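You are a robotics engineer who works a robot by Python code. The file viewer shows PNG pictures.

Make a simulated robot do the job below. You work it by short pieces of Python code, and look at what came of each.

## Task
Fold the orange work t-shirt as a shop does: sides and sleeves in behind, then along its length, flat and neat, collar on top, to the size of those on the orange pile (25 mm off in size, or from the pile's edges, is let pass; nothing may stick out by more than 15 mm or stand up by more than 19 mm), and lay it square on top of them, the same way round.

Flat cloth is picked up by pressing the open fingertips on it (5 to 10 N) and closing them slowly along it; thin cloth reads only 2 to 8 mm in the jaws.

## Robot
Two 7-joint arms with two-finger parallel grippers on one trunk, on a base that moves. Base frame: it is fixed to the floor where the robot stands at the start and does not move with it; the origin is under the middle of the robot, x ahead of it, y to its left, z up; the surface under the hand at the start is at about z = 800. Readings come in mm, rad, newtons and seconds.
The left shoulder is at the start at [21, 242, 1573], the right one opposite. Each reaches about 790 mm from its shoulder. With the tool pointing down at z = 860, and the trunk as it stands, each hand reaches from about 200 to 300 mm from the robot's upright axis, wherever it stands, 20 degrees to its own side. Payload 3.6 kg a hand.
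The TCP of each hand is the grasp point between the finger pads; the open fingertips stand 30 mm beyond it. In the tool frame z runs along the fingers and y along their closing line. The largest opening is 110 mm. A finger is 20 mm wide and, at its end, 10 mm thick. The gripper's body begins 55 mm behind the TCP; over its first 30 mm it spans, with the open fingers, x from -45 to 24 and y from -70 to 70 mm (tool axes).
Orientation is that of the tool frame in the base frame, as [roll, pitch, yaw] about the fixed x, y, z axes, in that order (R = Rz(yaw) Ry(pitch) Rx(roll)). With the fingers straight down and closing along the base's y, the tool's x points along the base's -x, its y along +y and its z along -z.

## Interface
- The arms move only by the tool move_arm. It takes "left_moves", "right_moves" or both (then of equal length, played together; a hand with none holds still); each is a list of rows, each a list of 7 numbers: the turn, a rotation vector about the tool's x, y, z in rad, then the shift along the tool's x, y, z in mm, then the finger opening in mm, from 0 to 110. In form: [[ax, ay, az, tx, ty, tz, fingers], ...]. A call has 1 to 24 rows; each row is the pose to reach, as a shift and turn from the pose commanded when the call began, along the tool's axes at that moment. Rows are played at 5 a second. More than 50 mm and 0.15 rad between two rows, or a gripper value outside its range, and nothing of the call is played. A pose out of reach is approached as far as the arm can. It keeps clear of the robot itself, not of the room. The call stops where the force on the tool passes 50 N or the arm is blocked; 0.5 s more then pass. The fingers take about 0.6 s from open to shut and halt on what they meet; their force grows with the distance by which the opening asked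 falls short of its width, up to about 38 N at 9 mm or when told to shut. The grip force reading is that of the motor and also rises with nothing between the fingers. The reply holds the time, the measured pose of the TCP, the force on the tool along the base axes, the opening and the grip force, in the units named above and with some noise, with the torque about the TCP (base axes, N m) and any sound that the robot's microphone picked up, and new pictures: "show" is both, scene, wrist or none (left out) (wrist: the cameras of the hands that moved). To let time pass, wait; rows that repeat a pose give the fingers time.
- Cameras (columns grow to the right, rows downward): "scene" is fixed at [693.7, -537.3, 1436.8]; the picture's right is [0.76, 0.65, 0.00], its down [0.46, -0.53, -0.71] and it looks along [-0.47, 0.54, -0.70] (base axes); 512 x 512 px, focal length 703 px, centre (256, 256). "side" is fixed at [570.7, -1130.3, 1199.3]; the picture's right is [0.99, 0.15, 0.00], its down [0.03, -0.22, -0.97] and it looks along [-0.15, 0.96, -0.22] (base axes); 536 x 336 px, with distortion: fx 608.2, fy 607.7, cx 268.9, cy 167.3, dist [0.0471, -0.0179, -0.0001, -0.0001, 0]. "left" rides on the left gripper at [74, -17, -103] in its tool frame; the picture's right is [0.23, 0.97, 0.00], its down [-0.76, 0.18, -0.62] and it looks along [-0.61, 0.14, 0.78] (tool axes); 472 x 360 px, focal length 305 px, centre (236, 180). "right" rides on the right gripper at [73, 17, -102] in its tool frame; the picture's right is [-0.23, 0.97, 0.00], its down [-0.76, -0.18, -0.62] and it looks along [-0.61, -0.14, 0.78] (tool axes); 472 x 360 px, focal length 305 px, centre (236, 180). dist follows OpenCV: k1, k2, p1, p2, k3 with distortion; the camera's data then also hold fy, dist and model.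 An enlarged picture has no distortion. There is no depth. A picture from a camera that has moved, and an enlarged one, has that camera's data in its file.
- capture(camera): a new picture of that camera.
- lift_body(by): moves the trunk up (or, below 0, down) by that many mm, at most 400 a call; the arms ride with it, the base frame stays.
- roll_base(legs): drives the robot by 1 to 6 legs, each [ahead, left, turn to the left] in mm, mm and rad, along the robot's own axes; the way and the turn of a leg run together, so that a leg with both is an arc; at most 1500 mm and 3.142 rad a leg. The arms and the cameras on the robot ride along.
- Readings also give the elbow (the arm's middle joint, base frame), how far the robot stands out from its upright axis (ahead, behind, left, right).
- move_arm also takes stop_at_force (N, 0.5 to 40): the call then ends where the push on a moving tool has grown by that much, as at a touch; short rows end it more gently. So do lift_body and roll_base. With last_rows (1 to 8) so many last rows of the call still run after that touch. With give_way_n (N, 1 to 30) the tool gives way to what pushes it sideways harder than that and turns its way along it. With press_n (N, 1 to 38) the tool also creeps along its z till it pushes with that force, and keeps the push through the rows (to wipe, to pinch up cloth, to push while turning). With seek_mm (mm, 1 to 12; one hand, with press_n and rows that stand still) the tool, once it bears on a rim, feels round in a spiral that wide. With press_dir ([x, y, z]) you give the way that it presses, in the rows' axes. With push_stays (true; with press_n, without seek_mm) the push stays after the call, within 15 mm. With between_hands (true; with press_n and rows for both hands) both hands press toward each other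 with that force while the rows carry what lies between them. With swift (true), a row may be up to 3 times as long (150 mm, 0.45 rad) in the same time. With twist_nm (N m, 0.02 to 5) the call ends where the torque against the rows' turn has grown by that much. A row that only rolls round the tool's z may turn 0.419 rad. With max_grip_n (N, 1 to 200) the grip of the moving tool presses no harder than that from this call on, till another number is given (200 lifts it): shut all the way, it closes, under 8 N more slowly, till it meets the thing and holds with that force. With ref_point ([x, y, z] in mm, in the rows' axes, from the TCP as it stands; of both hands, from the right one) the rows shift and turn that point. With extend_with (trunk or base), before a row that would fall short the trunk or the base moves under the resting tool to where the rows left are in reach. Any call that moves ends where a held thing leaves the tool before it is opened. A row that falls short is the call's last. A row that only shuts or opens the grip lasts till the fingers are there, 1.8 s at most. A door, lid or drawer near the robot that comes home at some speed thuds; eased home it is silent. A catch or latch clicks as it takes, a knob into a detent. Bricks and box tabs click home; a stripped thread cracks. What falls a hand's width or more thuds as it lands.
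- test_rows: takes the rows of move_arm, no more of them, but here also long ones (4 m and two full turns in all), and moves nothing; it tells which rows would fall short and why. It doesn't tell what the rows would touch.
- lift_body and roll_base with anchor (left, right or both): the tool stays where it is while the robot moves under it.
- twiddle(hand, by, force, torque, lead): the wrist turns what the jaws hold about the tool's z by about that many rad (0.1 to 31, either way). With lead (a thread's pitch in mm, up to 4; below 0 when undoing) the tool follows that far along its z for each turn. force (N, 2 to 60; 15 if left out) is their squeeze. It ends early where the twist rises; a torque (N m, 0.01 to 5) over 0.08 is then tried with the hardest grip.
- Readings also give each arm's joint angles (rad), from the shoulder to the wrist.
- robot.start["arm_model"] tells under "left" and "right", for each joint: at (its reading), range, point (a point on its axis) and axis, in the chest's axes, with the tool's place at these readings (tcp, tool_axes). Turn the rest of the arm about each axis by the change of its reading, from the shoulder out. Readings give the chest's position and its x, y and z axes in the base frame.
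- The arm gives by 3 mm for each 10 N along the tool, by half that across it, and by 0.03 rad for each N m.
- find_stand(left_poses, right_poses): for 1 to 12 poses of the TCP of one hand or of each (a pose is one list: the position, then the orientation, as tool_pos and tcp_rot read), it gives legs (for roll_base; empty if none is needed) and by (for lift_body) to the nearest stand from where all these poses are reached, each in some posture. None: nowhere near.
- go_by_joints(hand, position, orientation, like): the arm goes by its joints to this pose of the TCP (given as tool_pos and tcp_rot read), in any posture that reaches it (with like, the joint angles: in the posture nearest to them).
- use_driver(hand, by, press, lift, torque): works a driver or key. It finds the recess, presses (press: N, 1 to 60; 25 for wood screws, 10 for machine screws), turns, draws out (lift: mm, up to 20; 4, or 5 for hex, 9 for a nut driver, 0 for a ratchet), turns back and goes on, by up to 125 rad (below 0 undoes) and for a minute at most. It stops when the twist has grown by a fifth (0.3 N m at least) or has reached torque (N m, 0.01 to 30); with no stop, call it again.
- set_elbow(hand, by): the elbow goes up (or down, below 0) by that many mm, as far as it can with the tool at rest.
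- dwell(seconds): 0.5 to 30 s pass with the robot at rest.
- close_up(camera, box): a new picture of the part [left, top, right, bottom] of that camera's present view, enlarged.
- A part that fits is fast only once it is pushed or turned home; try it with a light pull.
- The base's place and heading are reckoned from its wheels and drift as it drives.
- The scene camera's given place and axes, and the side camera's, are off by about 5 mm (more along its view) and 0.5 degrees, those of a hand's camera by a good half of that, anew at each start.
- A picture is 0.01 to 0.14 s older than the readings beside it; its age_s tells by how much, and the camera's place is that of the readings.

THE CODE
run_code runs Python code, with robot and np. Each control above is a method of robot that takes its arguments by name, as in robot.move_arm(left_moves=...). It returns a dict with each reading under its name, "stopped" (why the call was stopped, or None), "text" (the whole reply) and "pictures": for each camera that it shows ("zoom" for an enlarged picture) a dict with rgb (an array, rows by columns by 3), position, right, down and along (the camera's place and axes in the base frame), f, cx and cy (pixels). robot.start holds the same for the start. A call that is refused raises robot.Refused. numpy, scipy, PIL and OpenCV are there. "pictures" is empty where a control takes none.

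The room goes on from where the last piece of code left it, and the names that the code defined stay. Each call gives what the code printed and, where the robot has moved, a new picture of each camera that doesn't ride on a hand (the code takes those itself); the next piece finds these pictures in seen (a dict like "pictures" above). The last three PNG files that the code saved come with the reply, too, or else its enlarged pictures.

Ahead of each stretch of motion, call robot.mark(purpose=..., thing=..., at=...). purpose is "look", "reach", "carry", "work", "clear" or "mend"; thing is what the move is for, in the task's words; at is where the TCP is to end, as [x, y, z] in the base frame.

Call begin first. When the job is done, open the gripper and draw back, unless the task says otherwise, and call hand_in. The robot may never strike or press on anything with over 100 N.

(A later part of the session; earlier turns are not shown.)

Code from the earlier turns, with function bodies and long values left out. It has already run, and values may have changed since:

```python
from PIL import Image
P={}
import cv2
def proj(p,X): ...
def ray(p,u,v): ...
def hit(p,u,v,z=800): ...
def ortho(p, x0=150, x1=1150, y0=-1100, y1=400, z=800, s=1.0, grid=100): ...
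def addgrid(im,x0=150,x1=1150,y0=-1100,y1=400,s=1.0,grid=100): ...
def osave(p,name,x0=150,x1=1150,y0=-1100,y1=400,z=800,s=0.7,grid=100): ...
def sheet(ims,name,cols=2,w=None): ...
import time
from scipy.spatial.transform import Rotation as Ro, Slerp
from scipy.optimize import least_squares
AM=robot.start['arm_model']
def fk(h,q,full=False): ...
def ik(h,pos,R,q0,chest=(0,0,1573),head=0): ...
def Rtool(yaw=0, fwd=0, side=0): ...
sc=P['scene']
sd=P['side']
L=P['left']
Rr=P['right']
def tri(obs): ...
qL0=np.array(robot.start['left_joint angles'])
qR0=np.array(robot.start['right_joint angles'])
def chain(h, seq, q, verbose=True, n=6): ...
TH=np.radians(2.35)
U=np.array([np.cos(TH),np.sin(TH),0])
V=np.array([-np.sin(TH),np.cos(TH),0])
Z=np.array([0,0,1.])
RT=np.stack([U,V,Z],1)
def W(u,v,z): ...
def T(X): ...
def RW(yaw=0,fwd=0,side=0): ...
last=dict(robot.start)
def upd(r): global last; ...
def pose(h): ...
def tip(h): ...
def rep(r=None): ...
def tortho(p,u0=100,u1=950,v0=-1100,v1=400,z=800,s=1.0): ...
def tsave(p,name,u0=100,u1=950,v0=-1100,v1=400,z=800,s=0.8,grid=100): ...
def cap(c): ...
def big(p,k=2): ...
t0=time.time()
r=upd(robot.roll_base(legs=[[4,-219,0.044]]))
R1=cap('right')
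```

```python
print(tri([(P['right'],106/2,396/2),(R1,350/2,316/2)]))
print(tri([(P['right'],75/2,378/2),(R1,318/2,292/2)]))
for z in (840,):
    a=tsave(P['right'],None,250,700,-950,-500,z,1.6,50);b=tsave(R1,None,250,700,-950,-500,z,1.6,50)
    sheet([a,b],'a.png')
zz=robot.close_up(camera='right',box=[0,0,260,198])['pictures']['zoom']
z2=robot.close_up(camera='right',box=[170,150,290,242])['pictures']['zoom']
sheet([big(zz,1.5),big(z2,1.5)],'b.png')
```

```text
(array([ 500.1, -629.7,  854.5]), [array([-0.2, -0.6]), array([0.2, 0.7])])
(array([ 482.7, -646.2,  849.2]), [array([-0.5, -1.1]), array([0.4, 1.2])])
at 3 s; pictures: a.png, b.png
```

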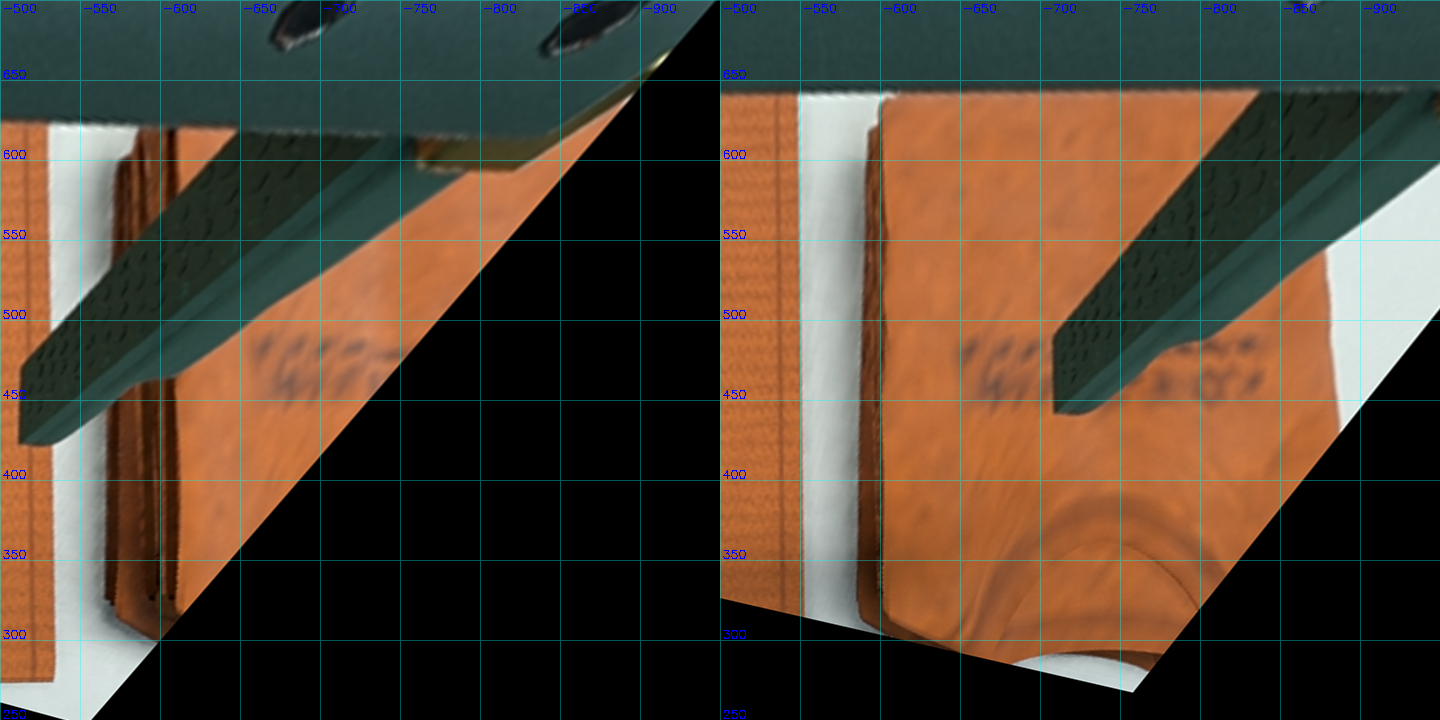

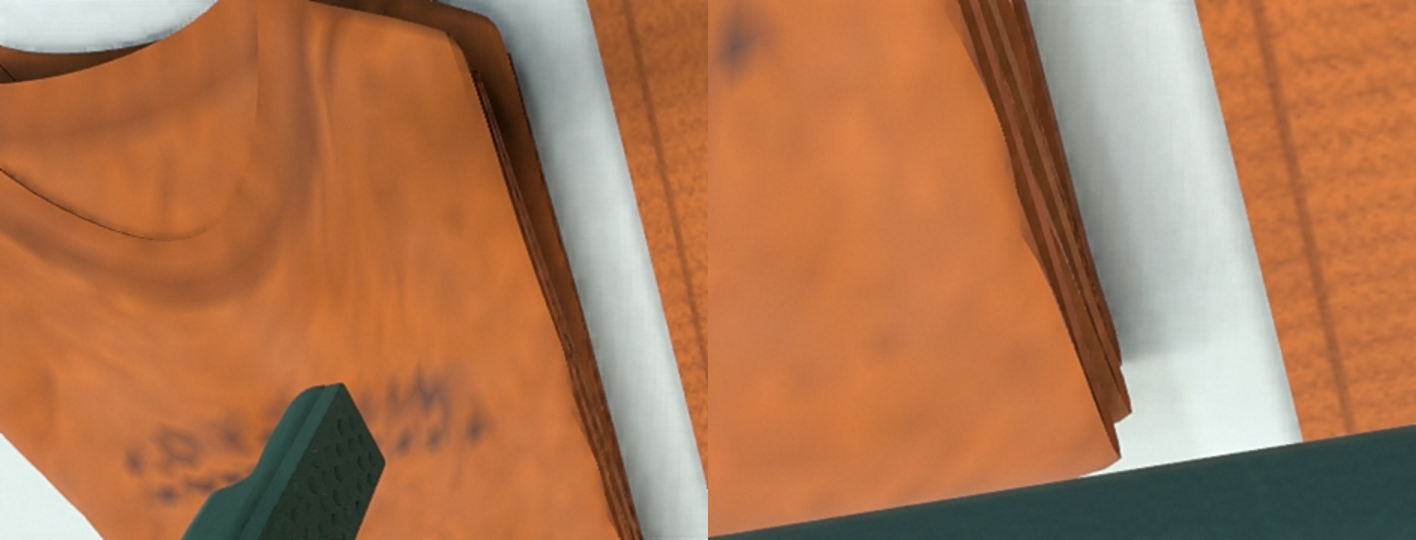

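```python
rng=np.random.default_rng(0)
def sols(h,tipp,R,zs,n=40):
    lo,hi=np.array(AM[h]['range']).T;out=[]
    for k in range(n):
        q0=rng.uniform(lo,hi);q0[:4]=[0.6,0.5,rng.uniform(-1,1),1.2]
        q,e=ik(h,np.array(tipp,float)-30*R[:,2],R,q0,(0,0,zs))
        if e<1: out.append(q)
    return out
for h,sg in(('left',1),('right',-1)):
    S=sols(h,[520,320*sg,802],Rtool(-90*sg),1260,24)
    S.sort(key=lambda q:(np.sign(q[5]),q[4]))
    print(h)
    for q in S:print('  ',q,fk(h,q,True)[2][3].round())
```

```text
left
   [ 0.82 -0.2   0.83  0.96 -0.11 -1.82 -1.49] [ 259.  200. -197.]
   [ 0.71 -0.06  0.45  0.96  0.31 -1.95 -1.26] [ 243.  237. -219.]
   [ 0.66  0.19 -0.06  0.96  0.83 -1.98 -0.98] [ 232.  298. -224.]
   [ 0.66  0.2  -0.1   0.96  0.87 -1.98 -0.96] [ 231.  302. -223.]
   [ 0.68  0.3  -0.29  0.96  1.04 -1.93 -0.89] [ 231.  325. -215.]
   [ 0.8   0.47 -0.76  0.96  1.36 -1.75 -0.79] [ 239.  367. -185.]
   [ 0.81  0.48 -0.79  0.96  1.37 -1.74 -0.79] [ 240.  369. -183.]
   [ 0.88  0.54 -0.99  0.96  1.49 -1.65 -0.77] [ 246.  380. -166.]
   [ 0.91  0.55 -1.08  0.96  1.54 -1.61 -0.77] [ 249.  384. -159.]
   [ 0.91  0.55 -1.08  0.96  1.54 -1.6  -0.77] [ 249.  384. -159.]
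   [ 0.81  0.49 -0.81  0.96 -2.81  1.73  1.3 ] [ 241.  370. -181.]
   [ 0.83  0.5  -0.86  0.96 -2.76  1.71  1.32] [ 242.  373. -177.]
   [ 1.14  0.6  -1.61  0.96 -2.09  1.35  1.59] [ 269.  394. -114.]
   [ 1.29  0.57 -1.95  0.96 -1.78  1.18  1.65] [283. 388. -86.]
   [ 1.43  0.5  -2.3   0.96 -1.43  1.01  1.65] [298. 372. -60.]
   [ 0.98 -0.29  1.23  0.96  1.63  1.63  0.46] [ 279.  178. -163.]
   [ 0.9  -0.26  1.04  0.96  1.75  1.72  0.47] [ 270.  186. -180.]
   [ 0.72 -0.08  0.5   0.96  2.13  1.94  0.59] [ 245.  231. -217.]
   [ 0.71 -0.05  0.43  0.96  2.19  1.96  0.61] [ 243.  238. -220.]
right
   [ 0.73 -0.1   0.55  0.96  0.2  -1.93 -1.32] [ 247. -226. -215.]
   [ 0.67  0.05  0.21  0.96  0.57 -1.99 -1.12] [ 236. -264. -225.]
   [ 0.67  0.1   0.11  0.96  0.67 -1.99 -1.06] [ 234. -276. -226.]
   [ 0.72  0.37 -0.47  0.96  1.17 -1.87 -0.84] [ 233. -343. -206.]
   [ 0.76  0.43 -0.63  0.96  1.27 -1.81 -0.81] [ 236. -357. -195.]
   [ 0.86  0.53 -0.95  0.96  1.47 -1.67 -0.78] [ 245. -378. -170.]
   [ 0.87  0.53 -0.98  0.96  1.48 -1.65 -0.77] [ 246. -379. -168.]
   [ 0.92  0.55 -1.08  0.96  1.54 -1.6  -0.77] [ 249. -384. -159.]
   [ 0.97  0.57 -1.21  0.96  1.6  -1.54 -0.77] [ 253. -388. -149.]
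   [ 0.81  0.49 -0.81  0.96 -2.81  1.73  1.3 ] [ 241. -370. -181.]
   [ 0.81  0.49 -0.81  0.96 -2.81  1.73  1.3 ] [ 241. -370. -181.]
   [ 0.81  0.49 -0.81  0.96 -2.81  1.73  1.3 ] [ 241. -370. -181.]
   [ 0.81  0.49 -0.81  0.96 -2.81  1.73  1.3 ] [ 241. -370. -181.]
   [ 1.08  0.6  -1.48  0.96 -2.2   1.41  1.55] [ 263. -393. -126.]
   [ 1.16  0.6  -1.66  0.96 -2.05  1.32  1.6 ] [ 271. -393. -110.]
   [ 1.34 -0.26  2.08  0.96  1.11  1.16  0.55] [ 317. -185.  -83.]
   [ 0.8  -0.18  0.77  0.96  1.92  1.84  0.51] [ 257. -205. -201.]
   [ 0.72 -0.07  0.47  0.96  2.16  1.95  0.6 ] [ 244. -234. -218.]
   [ 0.71 -0.06  0.45  0.96  2.18  1.95  0.61] [ 244. -236. -219.]
   [ 0.66  0.16 -0.01  0.96  2.62  1.99  0.83] [ 232. -292. -224.]
at 3 s; pictures: none, as the robot has not moved
```

```python
from scipy.interpolate import CubicSpline, PchipInterpolator
CMD={}   # last commanded TCP pose, where known
def base_pose(h):
    p,R=pose(h)
    if h in CMD and np.linalg.norm(CMD[h][0]-p)<2.5 and np.linalg.norm(Ro.from_matrix(CMD[h][1]@R.T).as_rotvec())<0.02: return CMD[h]
    return p,R
def rows_from(h,poses):
    p0,R0=base_pose(h);rows=[]
    for tp,R,w in poses:
        p=tp-30*R[:,2]
        rows.append([*Ro.from_matrix(R0.T@R).as_rotvec(),*(R0.T@(p-p0)),float(w)])
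    return [[float(x) for x in r] for r in rows]
def curve(h,wps,n,ease=True,knots=None,w0=None):
    # wps: (tip in uvz, R, opening); returns n poses (tip in base, R, w)
    p0,R0=base_pose(h)
    pts=[p0+30*R0[:,2]]+[W(*w[0]) for w in wps];Rs=[R0]+[w[1] for w in wps]
    ws=[wps[0][2] if w0 is None else w0]+[w[2] for w in wps]
    if knots is None:
        d=[max(np.linalg.norm(pts[i+1]-pts[i]),300*np.linalg.norm(Ro.from_matrix(Rs[i+1]@Rs[i].T).as_rotvec()),1e-3) for i in range(len(wps))]
        k=np.r_[0,np.cumsum(d)];k/=k[-1]
    else:k=np.r_[0,knots]
    s=np.linspace(0,1,n+1)[1:]
    if ease is True: s=0.6*s+0.4*(0.5-0.5*np.cos(np.pi*s))
    elif ease=='out': s=0.6*s+0.4*np.sin(np.pi/2*s)
    elif ease=='in': s=0.6*s+0.4*(1-np.cos(np.pi/2*s))
    s=np.clip(s,0,1)
    Pp=PchipInterpolator(k,np.array(pts))(s);Rr_=Slerp(k,Ro.from_matrix(Rs))(s).as_matrix();ww=np.interp(s,k,ws)
    return list(zip(Pp,Rr_,ww))
def play(L=None,R=None,test=False,**kw):
    a={}
    if L:a['left_moves']=rows_from('left',L)
    if R:a['right_moves']=rows_from('right',R)
    if test:
        r=robot.test_rows(**a);print(r['text']);return r
    r=upd(robot.move_arm(**a,**kw))
    for h,ps in(('left',L),('right',R)):
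        if ps:CMD[h]=(ps[-1][0]-30*ps[-1][1][:,2],ps[-1][1])
    return r
def eul(R):return [float(x) for x in Ro.from_matrix(R).as_euler('xyz')]
RL=RW(-90,35);RRt=RW(90,35)
DZ=313
pl=curve('left',[((500,-60,1110),RW(-45,17),70),((645,92,885+DZ),RL,50)],18,w0=110)
play(L=pl,test=True)
tp=W(645,-535,885+DZ)-30*RRt[:,2]
b=last['robot x, y, heading']
q,e=ik('right',tp,RRt,np.array([.8,.4,-.6,.9,.9,-1.1,-1.1]),last['chest position'],b[2]);print(q,e)
robot.mark(purpose='reach',thing='orange work t-shirt, far fold line at shoulder and hem',at=[float(x) for x in W(645,92,885)-30*RL[:,2]])
r=play(L=pl);rep(r)
r=upd(robot.go_by_joints(hand='right',position=[float(x) for x in tp],orientation=eul(RRt),like=[float(x) for x in q]));rep(r)
L2=cap('left');R2=cap('right')
sheet([big(L2,1.5),big(R2,1.5)],'a.png')
```

```text
every row is in reach
[ 0.76  0.47 -0.58  1.1   0.89 -1.22 -0.97] 0.0007971444326919176
stopped: None clock 7.0
left tip(uvz) [ 645.3   92.  1197.8] z [ 0.57  0.   -0.82] y [ 0.82 -0.    0.57] F [0.8, -0.2, -0.1] w 50.0 gf 0.1 q [ 0.88  0.57 -0.93  1.12  1.   -1.11 -0.8 ]
right tip(uvz) [ 346.3 -539.7 1048.7] z [-0. -0. -1.] y [-0.  1. -0.] F [-0.3, 0.3, 0.0] w 110.0 gf 0.2 q [ 0.08 -0.04  0.3   1.62  2.37  2.09  2.12]
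base [7.1, -215.6, 0.039] [  -1.7 -215.7    0. ] chest [9.1, -213.9, 1573.5]
  > left joints allow a turn about the tool's z of: [2.443, -5.76]
stopped: None clock 11.2
left tip(uvz) [ 645.1   92.  1197.6] z [ 0.58  0.   -0.82] y [ 0.82 -0.    0.58] F [0.8, -0.3, -0.4] w 50.0 gf 0.1 q [ 0.88  0.57 -0.93  1.12  1.   -1.11 -0.79]
right tip(uvz) [ 645.6 -535.8 1197.3] z [ 0.57 -0.   -0.82] y [-0.82 -0.   -0.57] F [-0.6, 0.2, 0.2] w 110.0 gf 0.0 q [ 0.76  0.47 -0.58  1.1   0.89 -1.22 -0.97]
base [7.1, -215.6, 0.039] [  -1.7 -215.7    0. ] chest [9.1, -214.2, 1573.2]
at 11 s; pictures: scene, side, a.png
```

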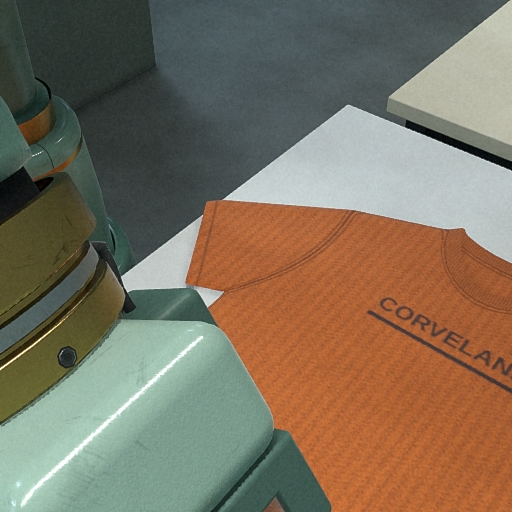

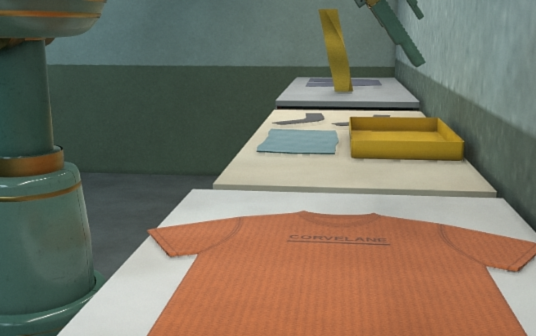

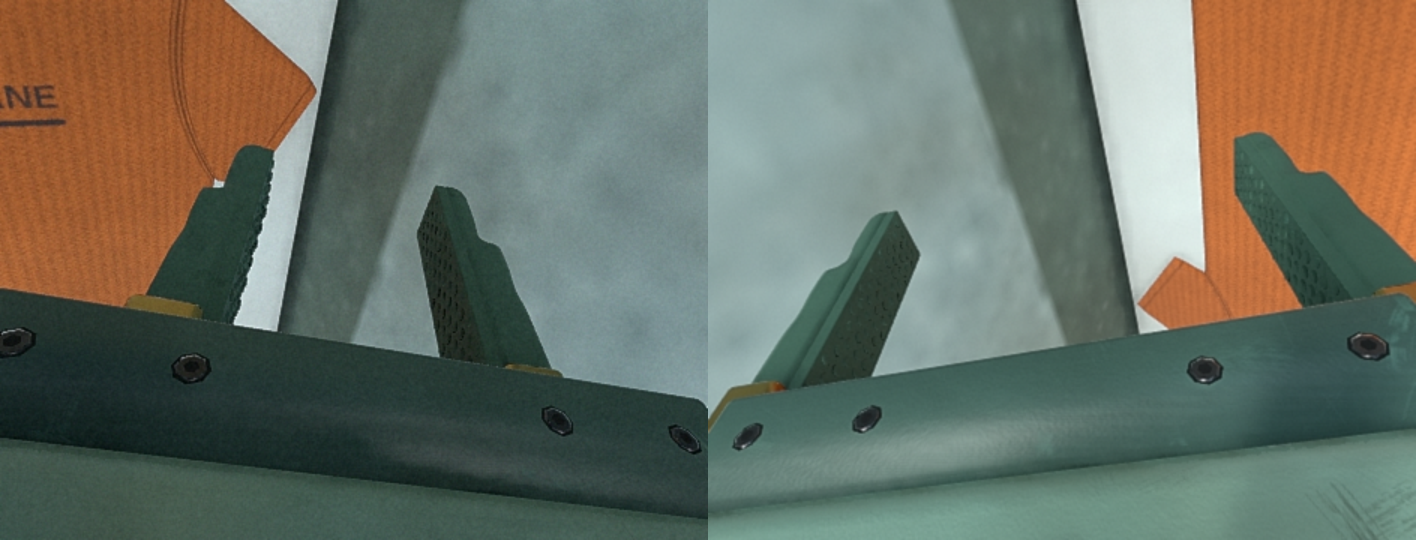

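```python
CMD.clear()
r=upd(robot.lift_body(by=-DZ));rep(r)
L3=cap('left');R3=cap('right')
sheet([big(L3,1.5),big(R3,1.5)],'a.png')
a=tsave(L3,None,500,950,-200,200,802,1.6,50);b=tsave(R3,None,500,950,-650,-250,802,1.6,50)
sheet([a,b],'b.png')
a=tsave(L2,None,500,950,-200,200,802,1.6,50);b=tsave(R2,None,500,950,-650,-250,802,1.6,50)
sheet([a,b],'c.png')
```

```text
stopped: None clock 15.8
left tip(uvz) [645.   91.7 885.7] z [ 0.57 -0.   -0.82] y [0.82 0.   0.57] F [0.9, -0.5, -0.4] w 50.0 gf 0.2 q [ 0.85  0.63 -0.81  1.32  0.97 -1.22 -0.72]
right tip(uvz) [ 645.7 -534.9  884.8] z [ 0.58 -0.   -0.82] y [-0.82 -0.   -0.58] F [-0.5, 0.0, -0.4] w 110.0 gf 0.0 q [ 0.76  0.57 -0.61  1.3   0.92 -1.27 -0.84]
base [7.1, -215.6, 0.039] [  -1.7 -215.7    0. ] chest [40.4, -212.8, 1261.0]
at 16 s; pictures: scene, side, a.png, b.png, c.png
```

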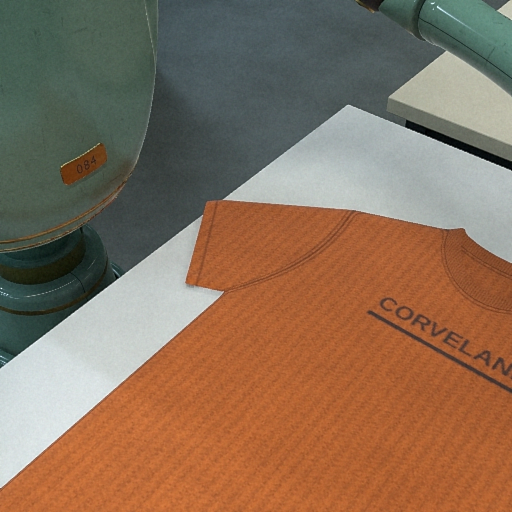

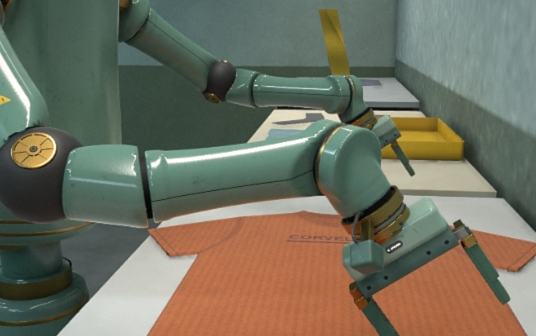

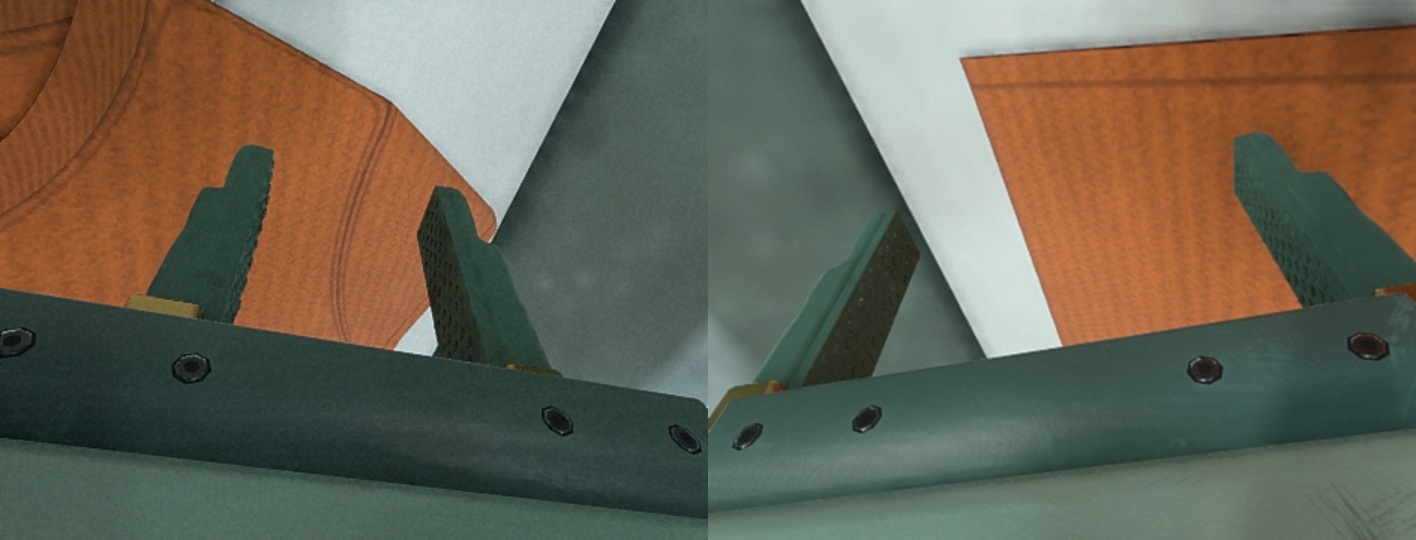

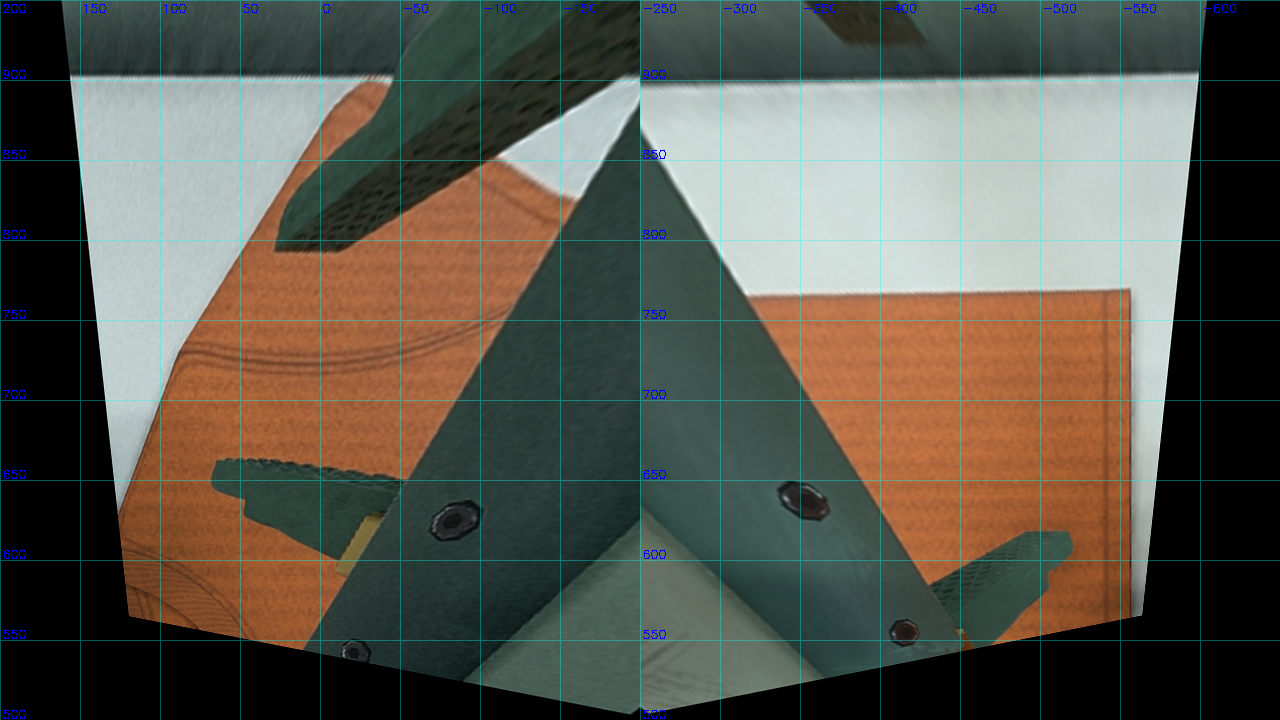

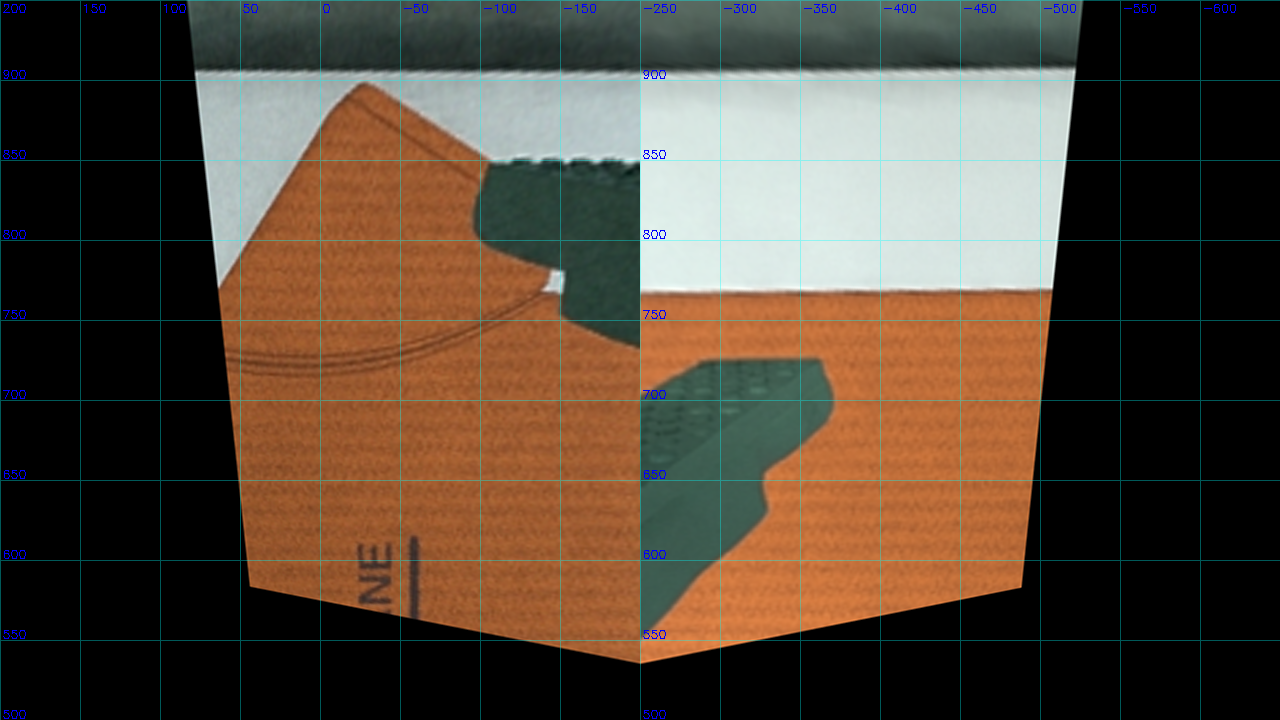

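```python
def ctr(m,phi,zc=802): 
    return m+33*np.cos(np.radians(phi)),zc+33*np.sin(np.radians(phi))
uc,zc=ctr(626,35)
uc-=5*np.sin(np.radians(35));zc+=5*np.cos(np.radians(35))
vL,vR=88,-538
pl=curve('left',[((uc,vL,zc),RL,50)],6);pr=curve('right',[((uc-3,vR,zc+35),RRt,50),((uc,vR,zc),RRt,50)],6,w0=80)
robot.mark(purpose='reach',thing='orange work t-shirt, far fold line at shoulder and hem',at=[float(x) for x in W(uc,vL,zc)-30*RL[:,2]])
r=play(pl,pr);rep(r)
still=lambda w,n:[[0,0,0,0,0,0,w]]*n
r=upd(robot.move_arm(left_moves=still(50,5),right_moves=still(50,5),press_n=4,push_stays=True));rep(r)
L4=cap('left');R4=cap('right')
sheet([big(L4,1.5),big(R4,1.5)],'a.png')
```

```text
stopped: None clock 17.6
left tip(uvz) [650.6  87.9 824.3] z [ 0.57  0.   -0.82] y [ 0.82 -0.    0.57] F [0.8, -0.5, -0.4] w 50.0 gf 0.0 q [ 0.82  0.54 -0.85  1.12  0.86 -1.01 -0.82]
right tip(uvz) [ 649.8 -537.7  824.4] z [ 0.57  0.01 -0.82] y [-0.82  0.   -0.57] F [-0.3, 0.2, -0.1] w 49.6 gf 0.1 q [ 0.75  0.5  -0.65  1.09  0.85 -1.05 -0.97]
base [7.1, -215.6, 0.039] [  -1.7 -215.7    0. ] chest [40.4, -212.8, 1260.9]
  > left joints allow a turn about the tool's z of: [2.443, -5.236]
  > right joints allow a turn about the tool's z of: [6.109, -2.269]
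stopped: None clock 18.9
left tip(uvz) [652.4  88.1 822.3] z [ 0.57  0.   -0.82] y [ 0.82 -0.    0.57] F [-0.6, -0.3, 4.6] w 49.8 gf 0.0 q [ 0.83  0.53 -0.85  1.09  0.86 -1.   -0.83]
right tip(uvz) [ 651.4 -537.9  822.5] z [ 0.57  0.01 -0.82] y [-0.82  0.   -0.57] F [-0.8, 0.3, 2.3] w 49.6 gf 0.0 q [ 0.76  0.49 -0.65  1.07  0.85 -1.04 -0.98]
base [7.1, -215.6, 0.039] [  -1.7 -215.7    0. ] chest [39.5, -212.9, 1260.9]
  > left joints allow a turn about the tool's z of: [2.443, -6.109]
  > right joints allow a turn about the tool's z of: [6.109, -2.269]
at 19 s; pictures: scene, side, a.png
```

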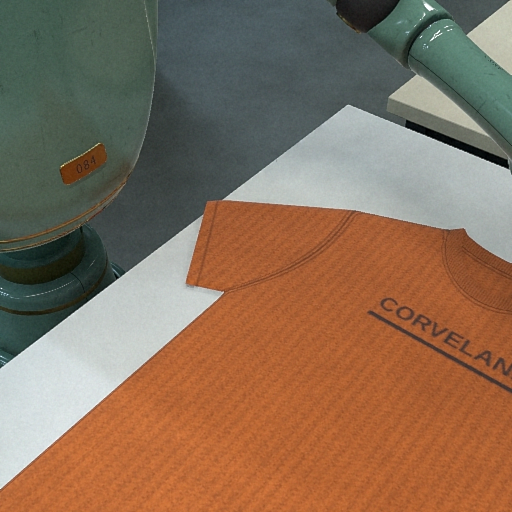

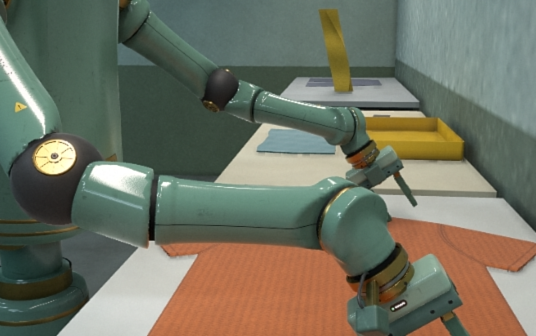

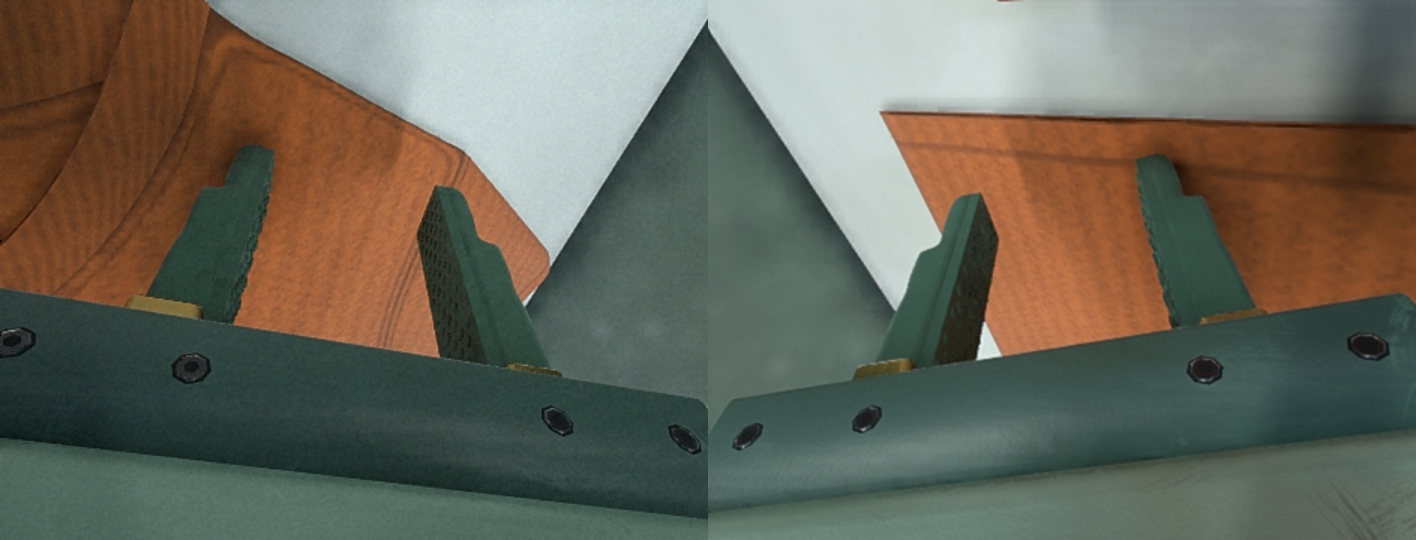

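```python
def drag_path(h,v,m0,m1,ph0,ph1,n,zc,w=50):
    out=[];yaw=-90 if h=='left' else 90
    for s in np.linspace(0,1,n+1)[1:]:
        m=m0+(m1-m0)*s;ph=ph0+(ph1-ph0)*s
        u,z=ctr(m,ph,zc);out.append((W(u,v,z),RW(yaw,ph),w))
    return out
CMD.clear()
tl=T(tip('left'));tr=T(tip('right'))
zcl=tl[2]-33*np.sin(np.radians(35));zcr=tr[2]-33*np.sin(np.radians(35))
ml=tl[0]-27;mr=tr[0]-27
robot.mark(purpose='work',thing='orange work t-shirt: slide its far fold line into reach',at=[float(x) for x in W(555,88,832)])
r=play(drag_path('left',88,ml,ml-35,35,26,6,zcl-.5),drag_path('right',-538,mr,mr-35,35,26,6,zcr-1),press_n=4,push_stays=True);rep(r)
L4=cap('left');R4=cap('right')
sheet([big(L4,1.5),big(R4,1.5)],'a.png')
```

```text
stopped: None clock 20.6
left tip(uvz) [623.5  87.2 817.5] z [ 0.44 -0.   -0.9 ] y [0.9  0.   0.44] F [2.6, -0.9, 10.2] w 49.1 gf 0.1 q [ 0.83  0.55 -0.85  1.13  1.02 -1.2  -0.81]
right tip(uvz) [ 622.6 -538.2  817.4] z [ 0.44 -0.01 -0.9 ] y [-0.9   0.   -0.44] F [2.0, 0.4, 10.2] w 48.7 gf 0.1 q [ 0.76  0.5  -0.65  1.11  0.96 -1.26 -0.92]
base [7.1, -215.6, 0.039] [  -1.7 -215.7    0. ] chest [38.9, -213.1, 1261.1]
  > left joints allow a turn about the tool's z of: [2.269, -5.061]
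  > right joints allow a turn about the tool's z of: [5.76, -2.269]
at 21 s; pictures: scene, side, a.png
```

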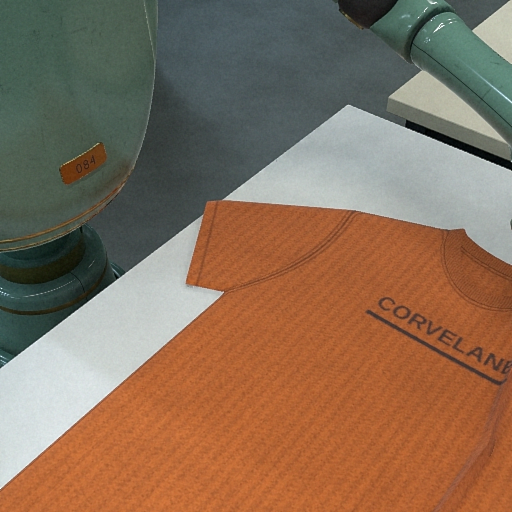

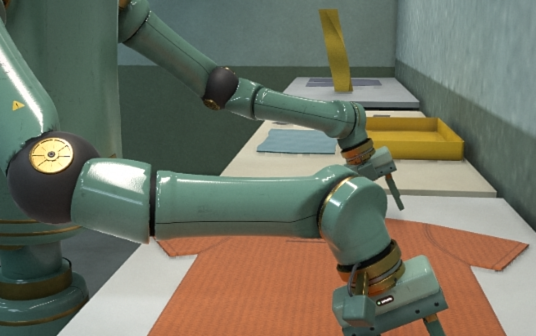

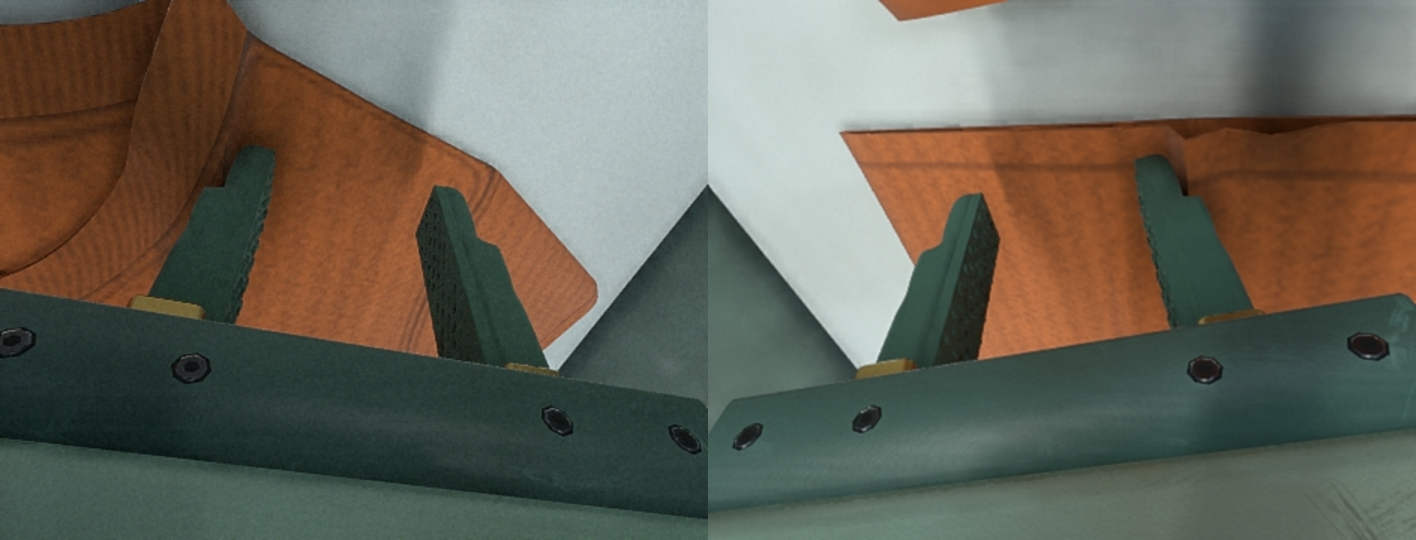

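```python
a=tsave(L4,None,500,950,-200,200,803,1.6,50);b=tsave(R4,None,500,950,-650,-250,803,1.6,50)
sheet([a,b],'b.png')
z1=robot.close_up(camera='right',box=[260,55,420,177])['pictures']['zoom']
z2=robot.close_up(camera='right',box=[70,60,190,152])['pictures']['zoom']
sheet([big(z1,1.6),big(z2,1.6)],'a.png')
print(T(hit(R4,(840-708)/1.5,131/1.5,803)))
```

```text
[ 736.12 -558.35  803.  ]
at 21 s; pictures: b.png, a.png
```

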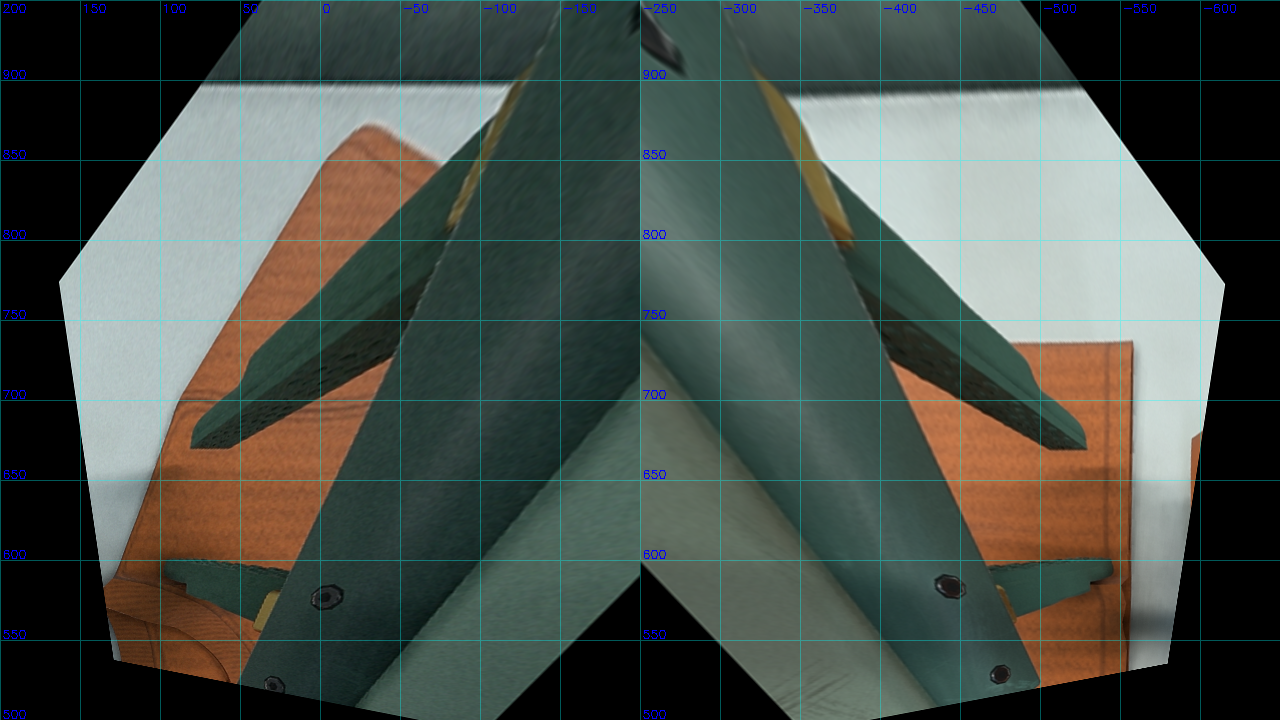

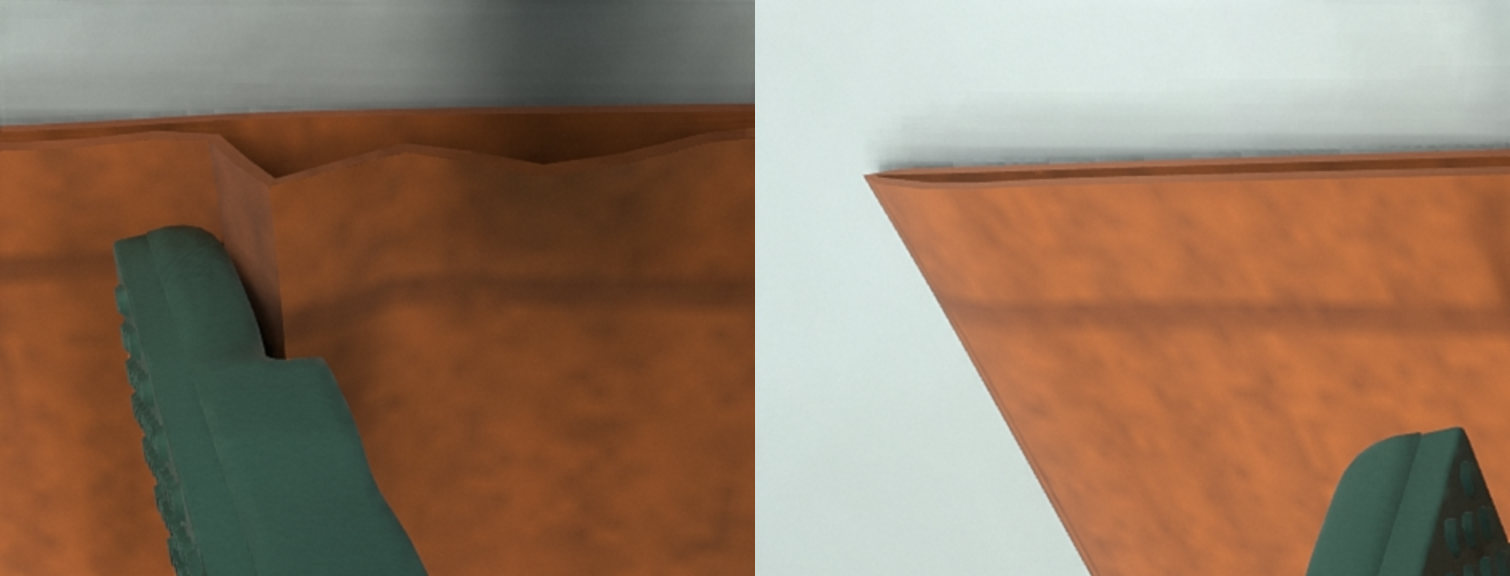

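```python
def drag2(h,v,u0,u1,ph0,n,z0,w=50):
    out=[];yaw=-90 if h=='left' else 90
    for s in np.linspace(0,1,n+1)[1:]:
        ph=ph0*(1-s);a=np.radians(ph)
        out.append((W(u0+(u1-u0)*s,v,z0+27*np.sin(a)+8*(1-np.cos(a))),RW(yaw,ph),w))
    return out+[out[-1]]*2
CMD.clear()
r=play(drag2('left',88,623.5,555,26,12,806.5),drag2('right',-538,622.6,555,26,12,806.5),press_n=5,push_stays=True);rep(r)
L4=cap('left');R4=cap('right')
sheet([big(L4,1.5),big(R4,1.5)],'a.png')
a=tsave(L4,None,400,850,-200,200,803,1.6,50);b=tsave(R4,None,400,850,-650,-250,803,1.6,50)
sheet([a,b],'b.png')
```

```text
stopped: None clock 23.7
left tip(uvz) [554.2  88.4 802.5] z [-0.01  0.   -1.  ] y [ 1.    0.   -0.01] F [1.0, -0.8, 3.4] w 50.0 gf 0.0 q [ 0.92  0.47 -0.86  0.95  1.4  -1.73 -0.74]
right tip(uvz) [ 554.2 -537.6  802.9] z [-0. -0. -1.] y [-1.  0.  0.] F [0.4, 1.1, 3.5] w 49.6 gf 0.1 q [ 0.87  0.44 -0.66  0.94  1.29 -1.8  -0.81]
base [7.1, -215.6, 0.039] [  -1.7 -215.7    0. ] chest [40.1, -212.9, 1260.9]
  > left joints allow a turn about the tool's z of: [2.269, -3.84]
  > right joints allow a turn about the tool's z of: [4.712, -2.094]
at 24 s; pictures: scene, side, a.png, b.png
```

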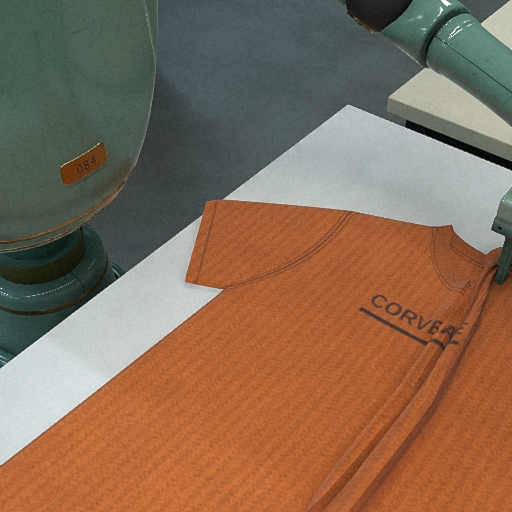

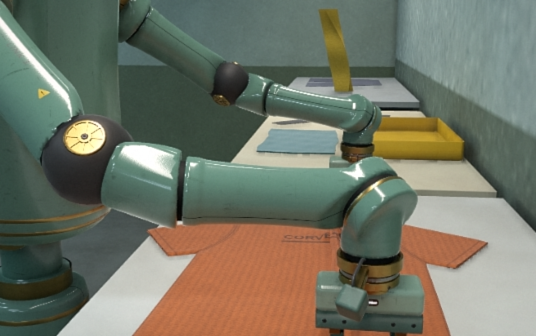

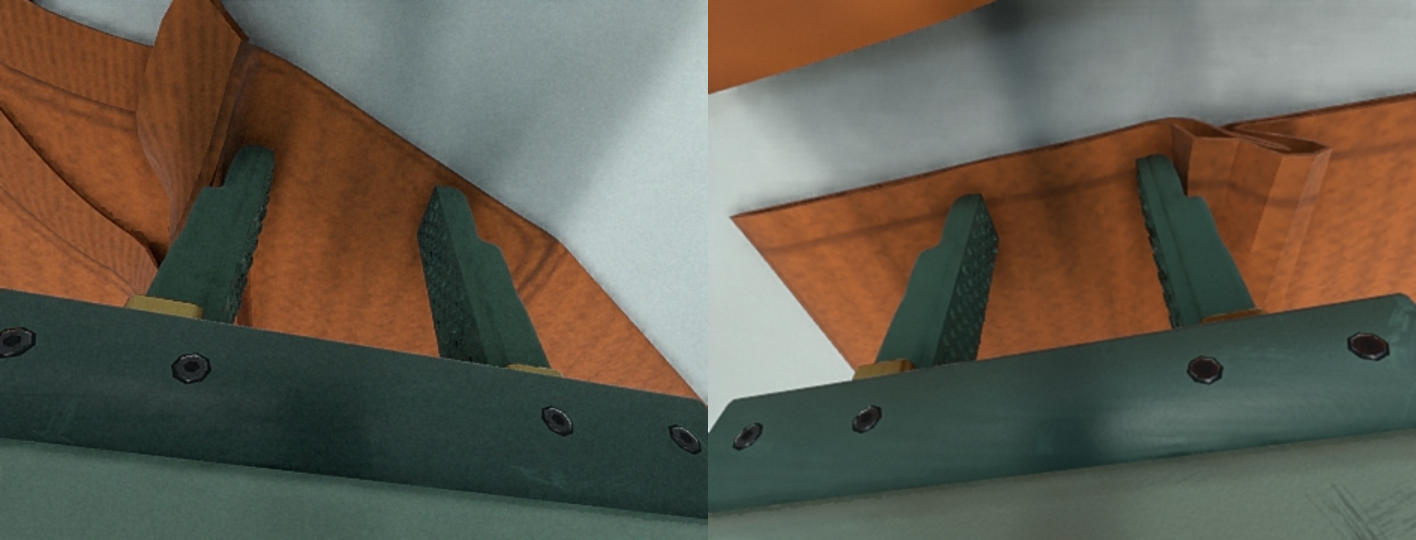

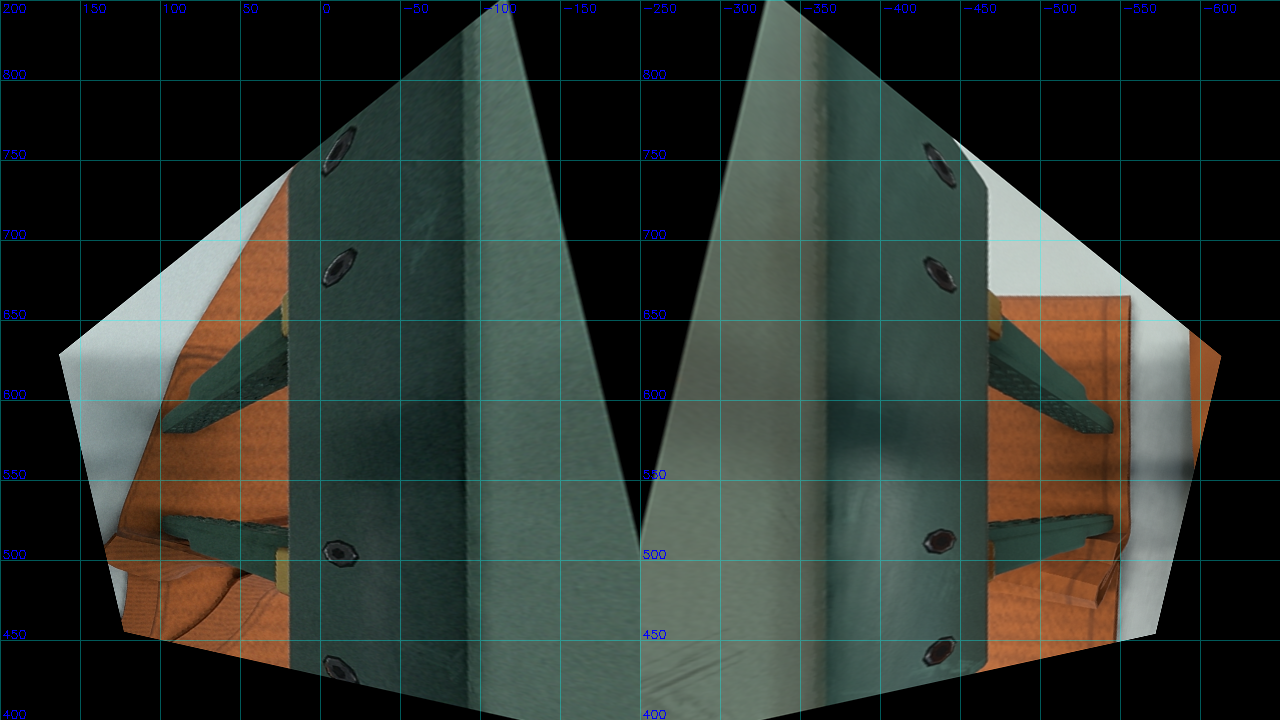

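```python
def pinch_rows(w0,pre=3,step=5):
    ws=[w0]*pre+list(np.arange(w0-step,0,-step))+[0,0,0]
    return [[0,0,0,0,0,0,float(w)] for w in ws]
robot.mark(purpose='work',thing='orange work t-shirt: pinch the far fold line',at=[float(x) for x in pose('left')[0]])
CMD.clear()
r=upd(robot.move_arm(left_moves=pinch_rows(50),right_moves=pinch_rows(50),press_n=7));rep(r)
L5=cap('left');R5=cap('right')
z1=robot.close_up(camera='left',box=[150,30,330,167])['pictures']['zoom']
z2=robot.close_up(camera='right',box=[150,40,330,177])['pictures']['zoom']
sheet([big(L5,1.5),big(R5,1.5),big(z1,1.5),big(z2,1.5)],'a.png')
```

```text
stopped: None clock 36.2
left tip(uvz) [554.   88.6 802.3] z [-0.01  0.01 -1.  ] y [ 1.    0.   -0.01] F [-0.5, 0.1, 6.8] w 4.2 gf 28.7 q [ 0.93  0.46 -0.86  0.94  1.4  -1.74 -0.74]
right tip(uvz) [ 554.3 -537.4  802.8] z [ 0.  0. -1.] y [-1.  0. -0.] F [0.7, 1.4, 5.3] w 3.6 gf 22.6 q [ 0.87  0.44 -0.65  0.93  1.29 -1.79 -0.82]
base [7.1, -215.6, 0.039] [  -1.7 -215.7    0. ] chest [39.5, -212.9, 1261.0]
  > left joints allow a turn about the tool's z of: [2.269, -3.84]
  > right joints allow a turn about the tool's z of: [4.712, -2.094]
at 36 s; pictures: scene, side, a.png
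```

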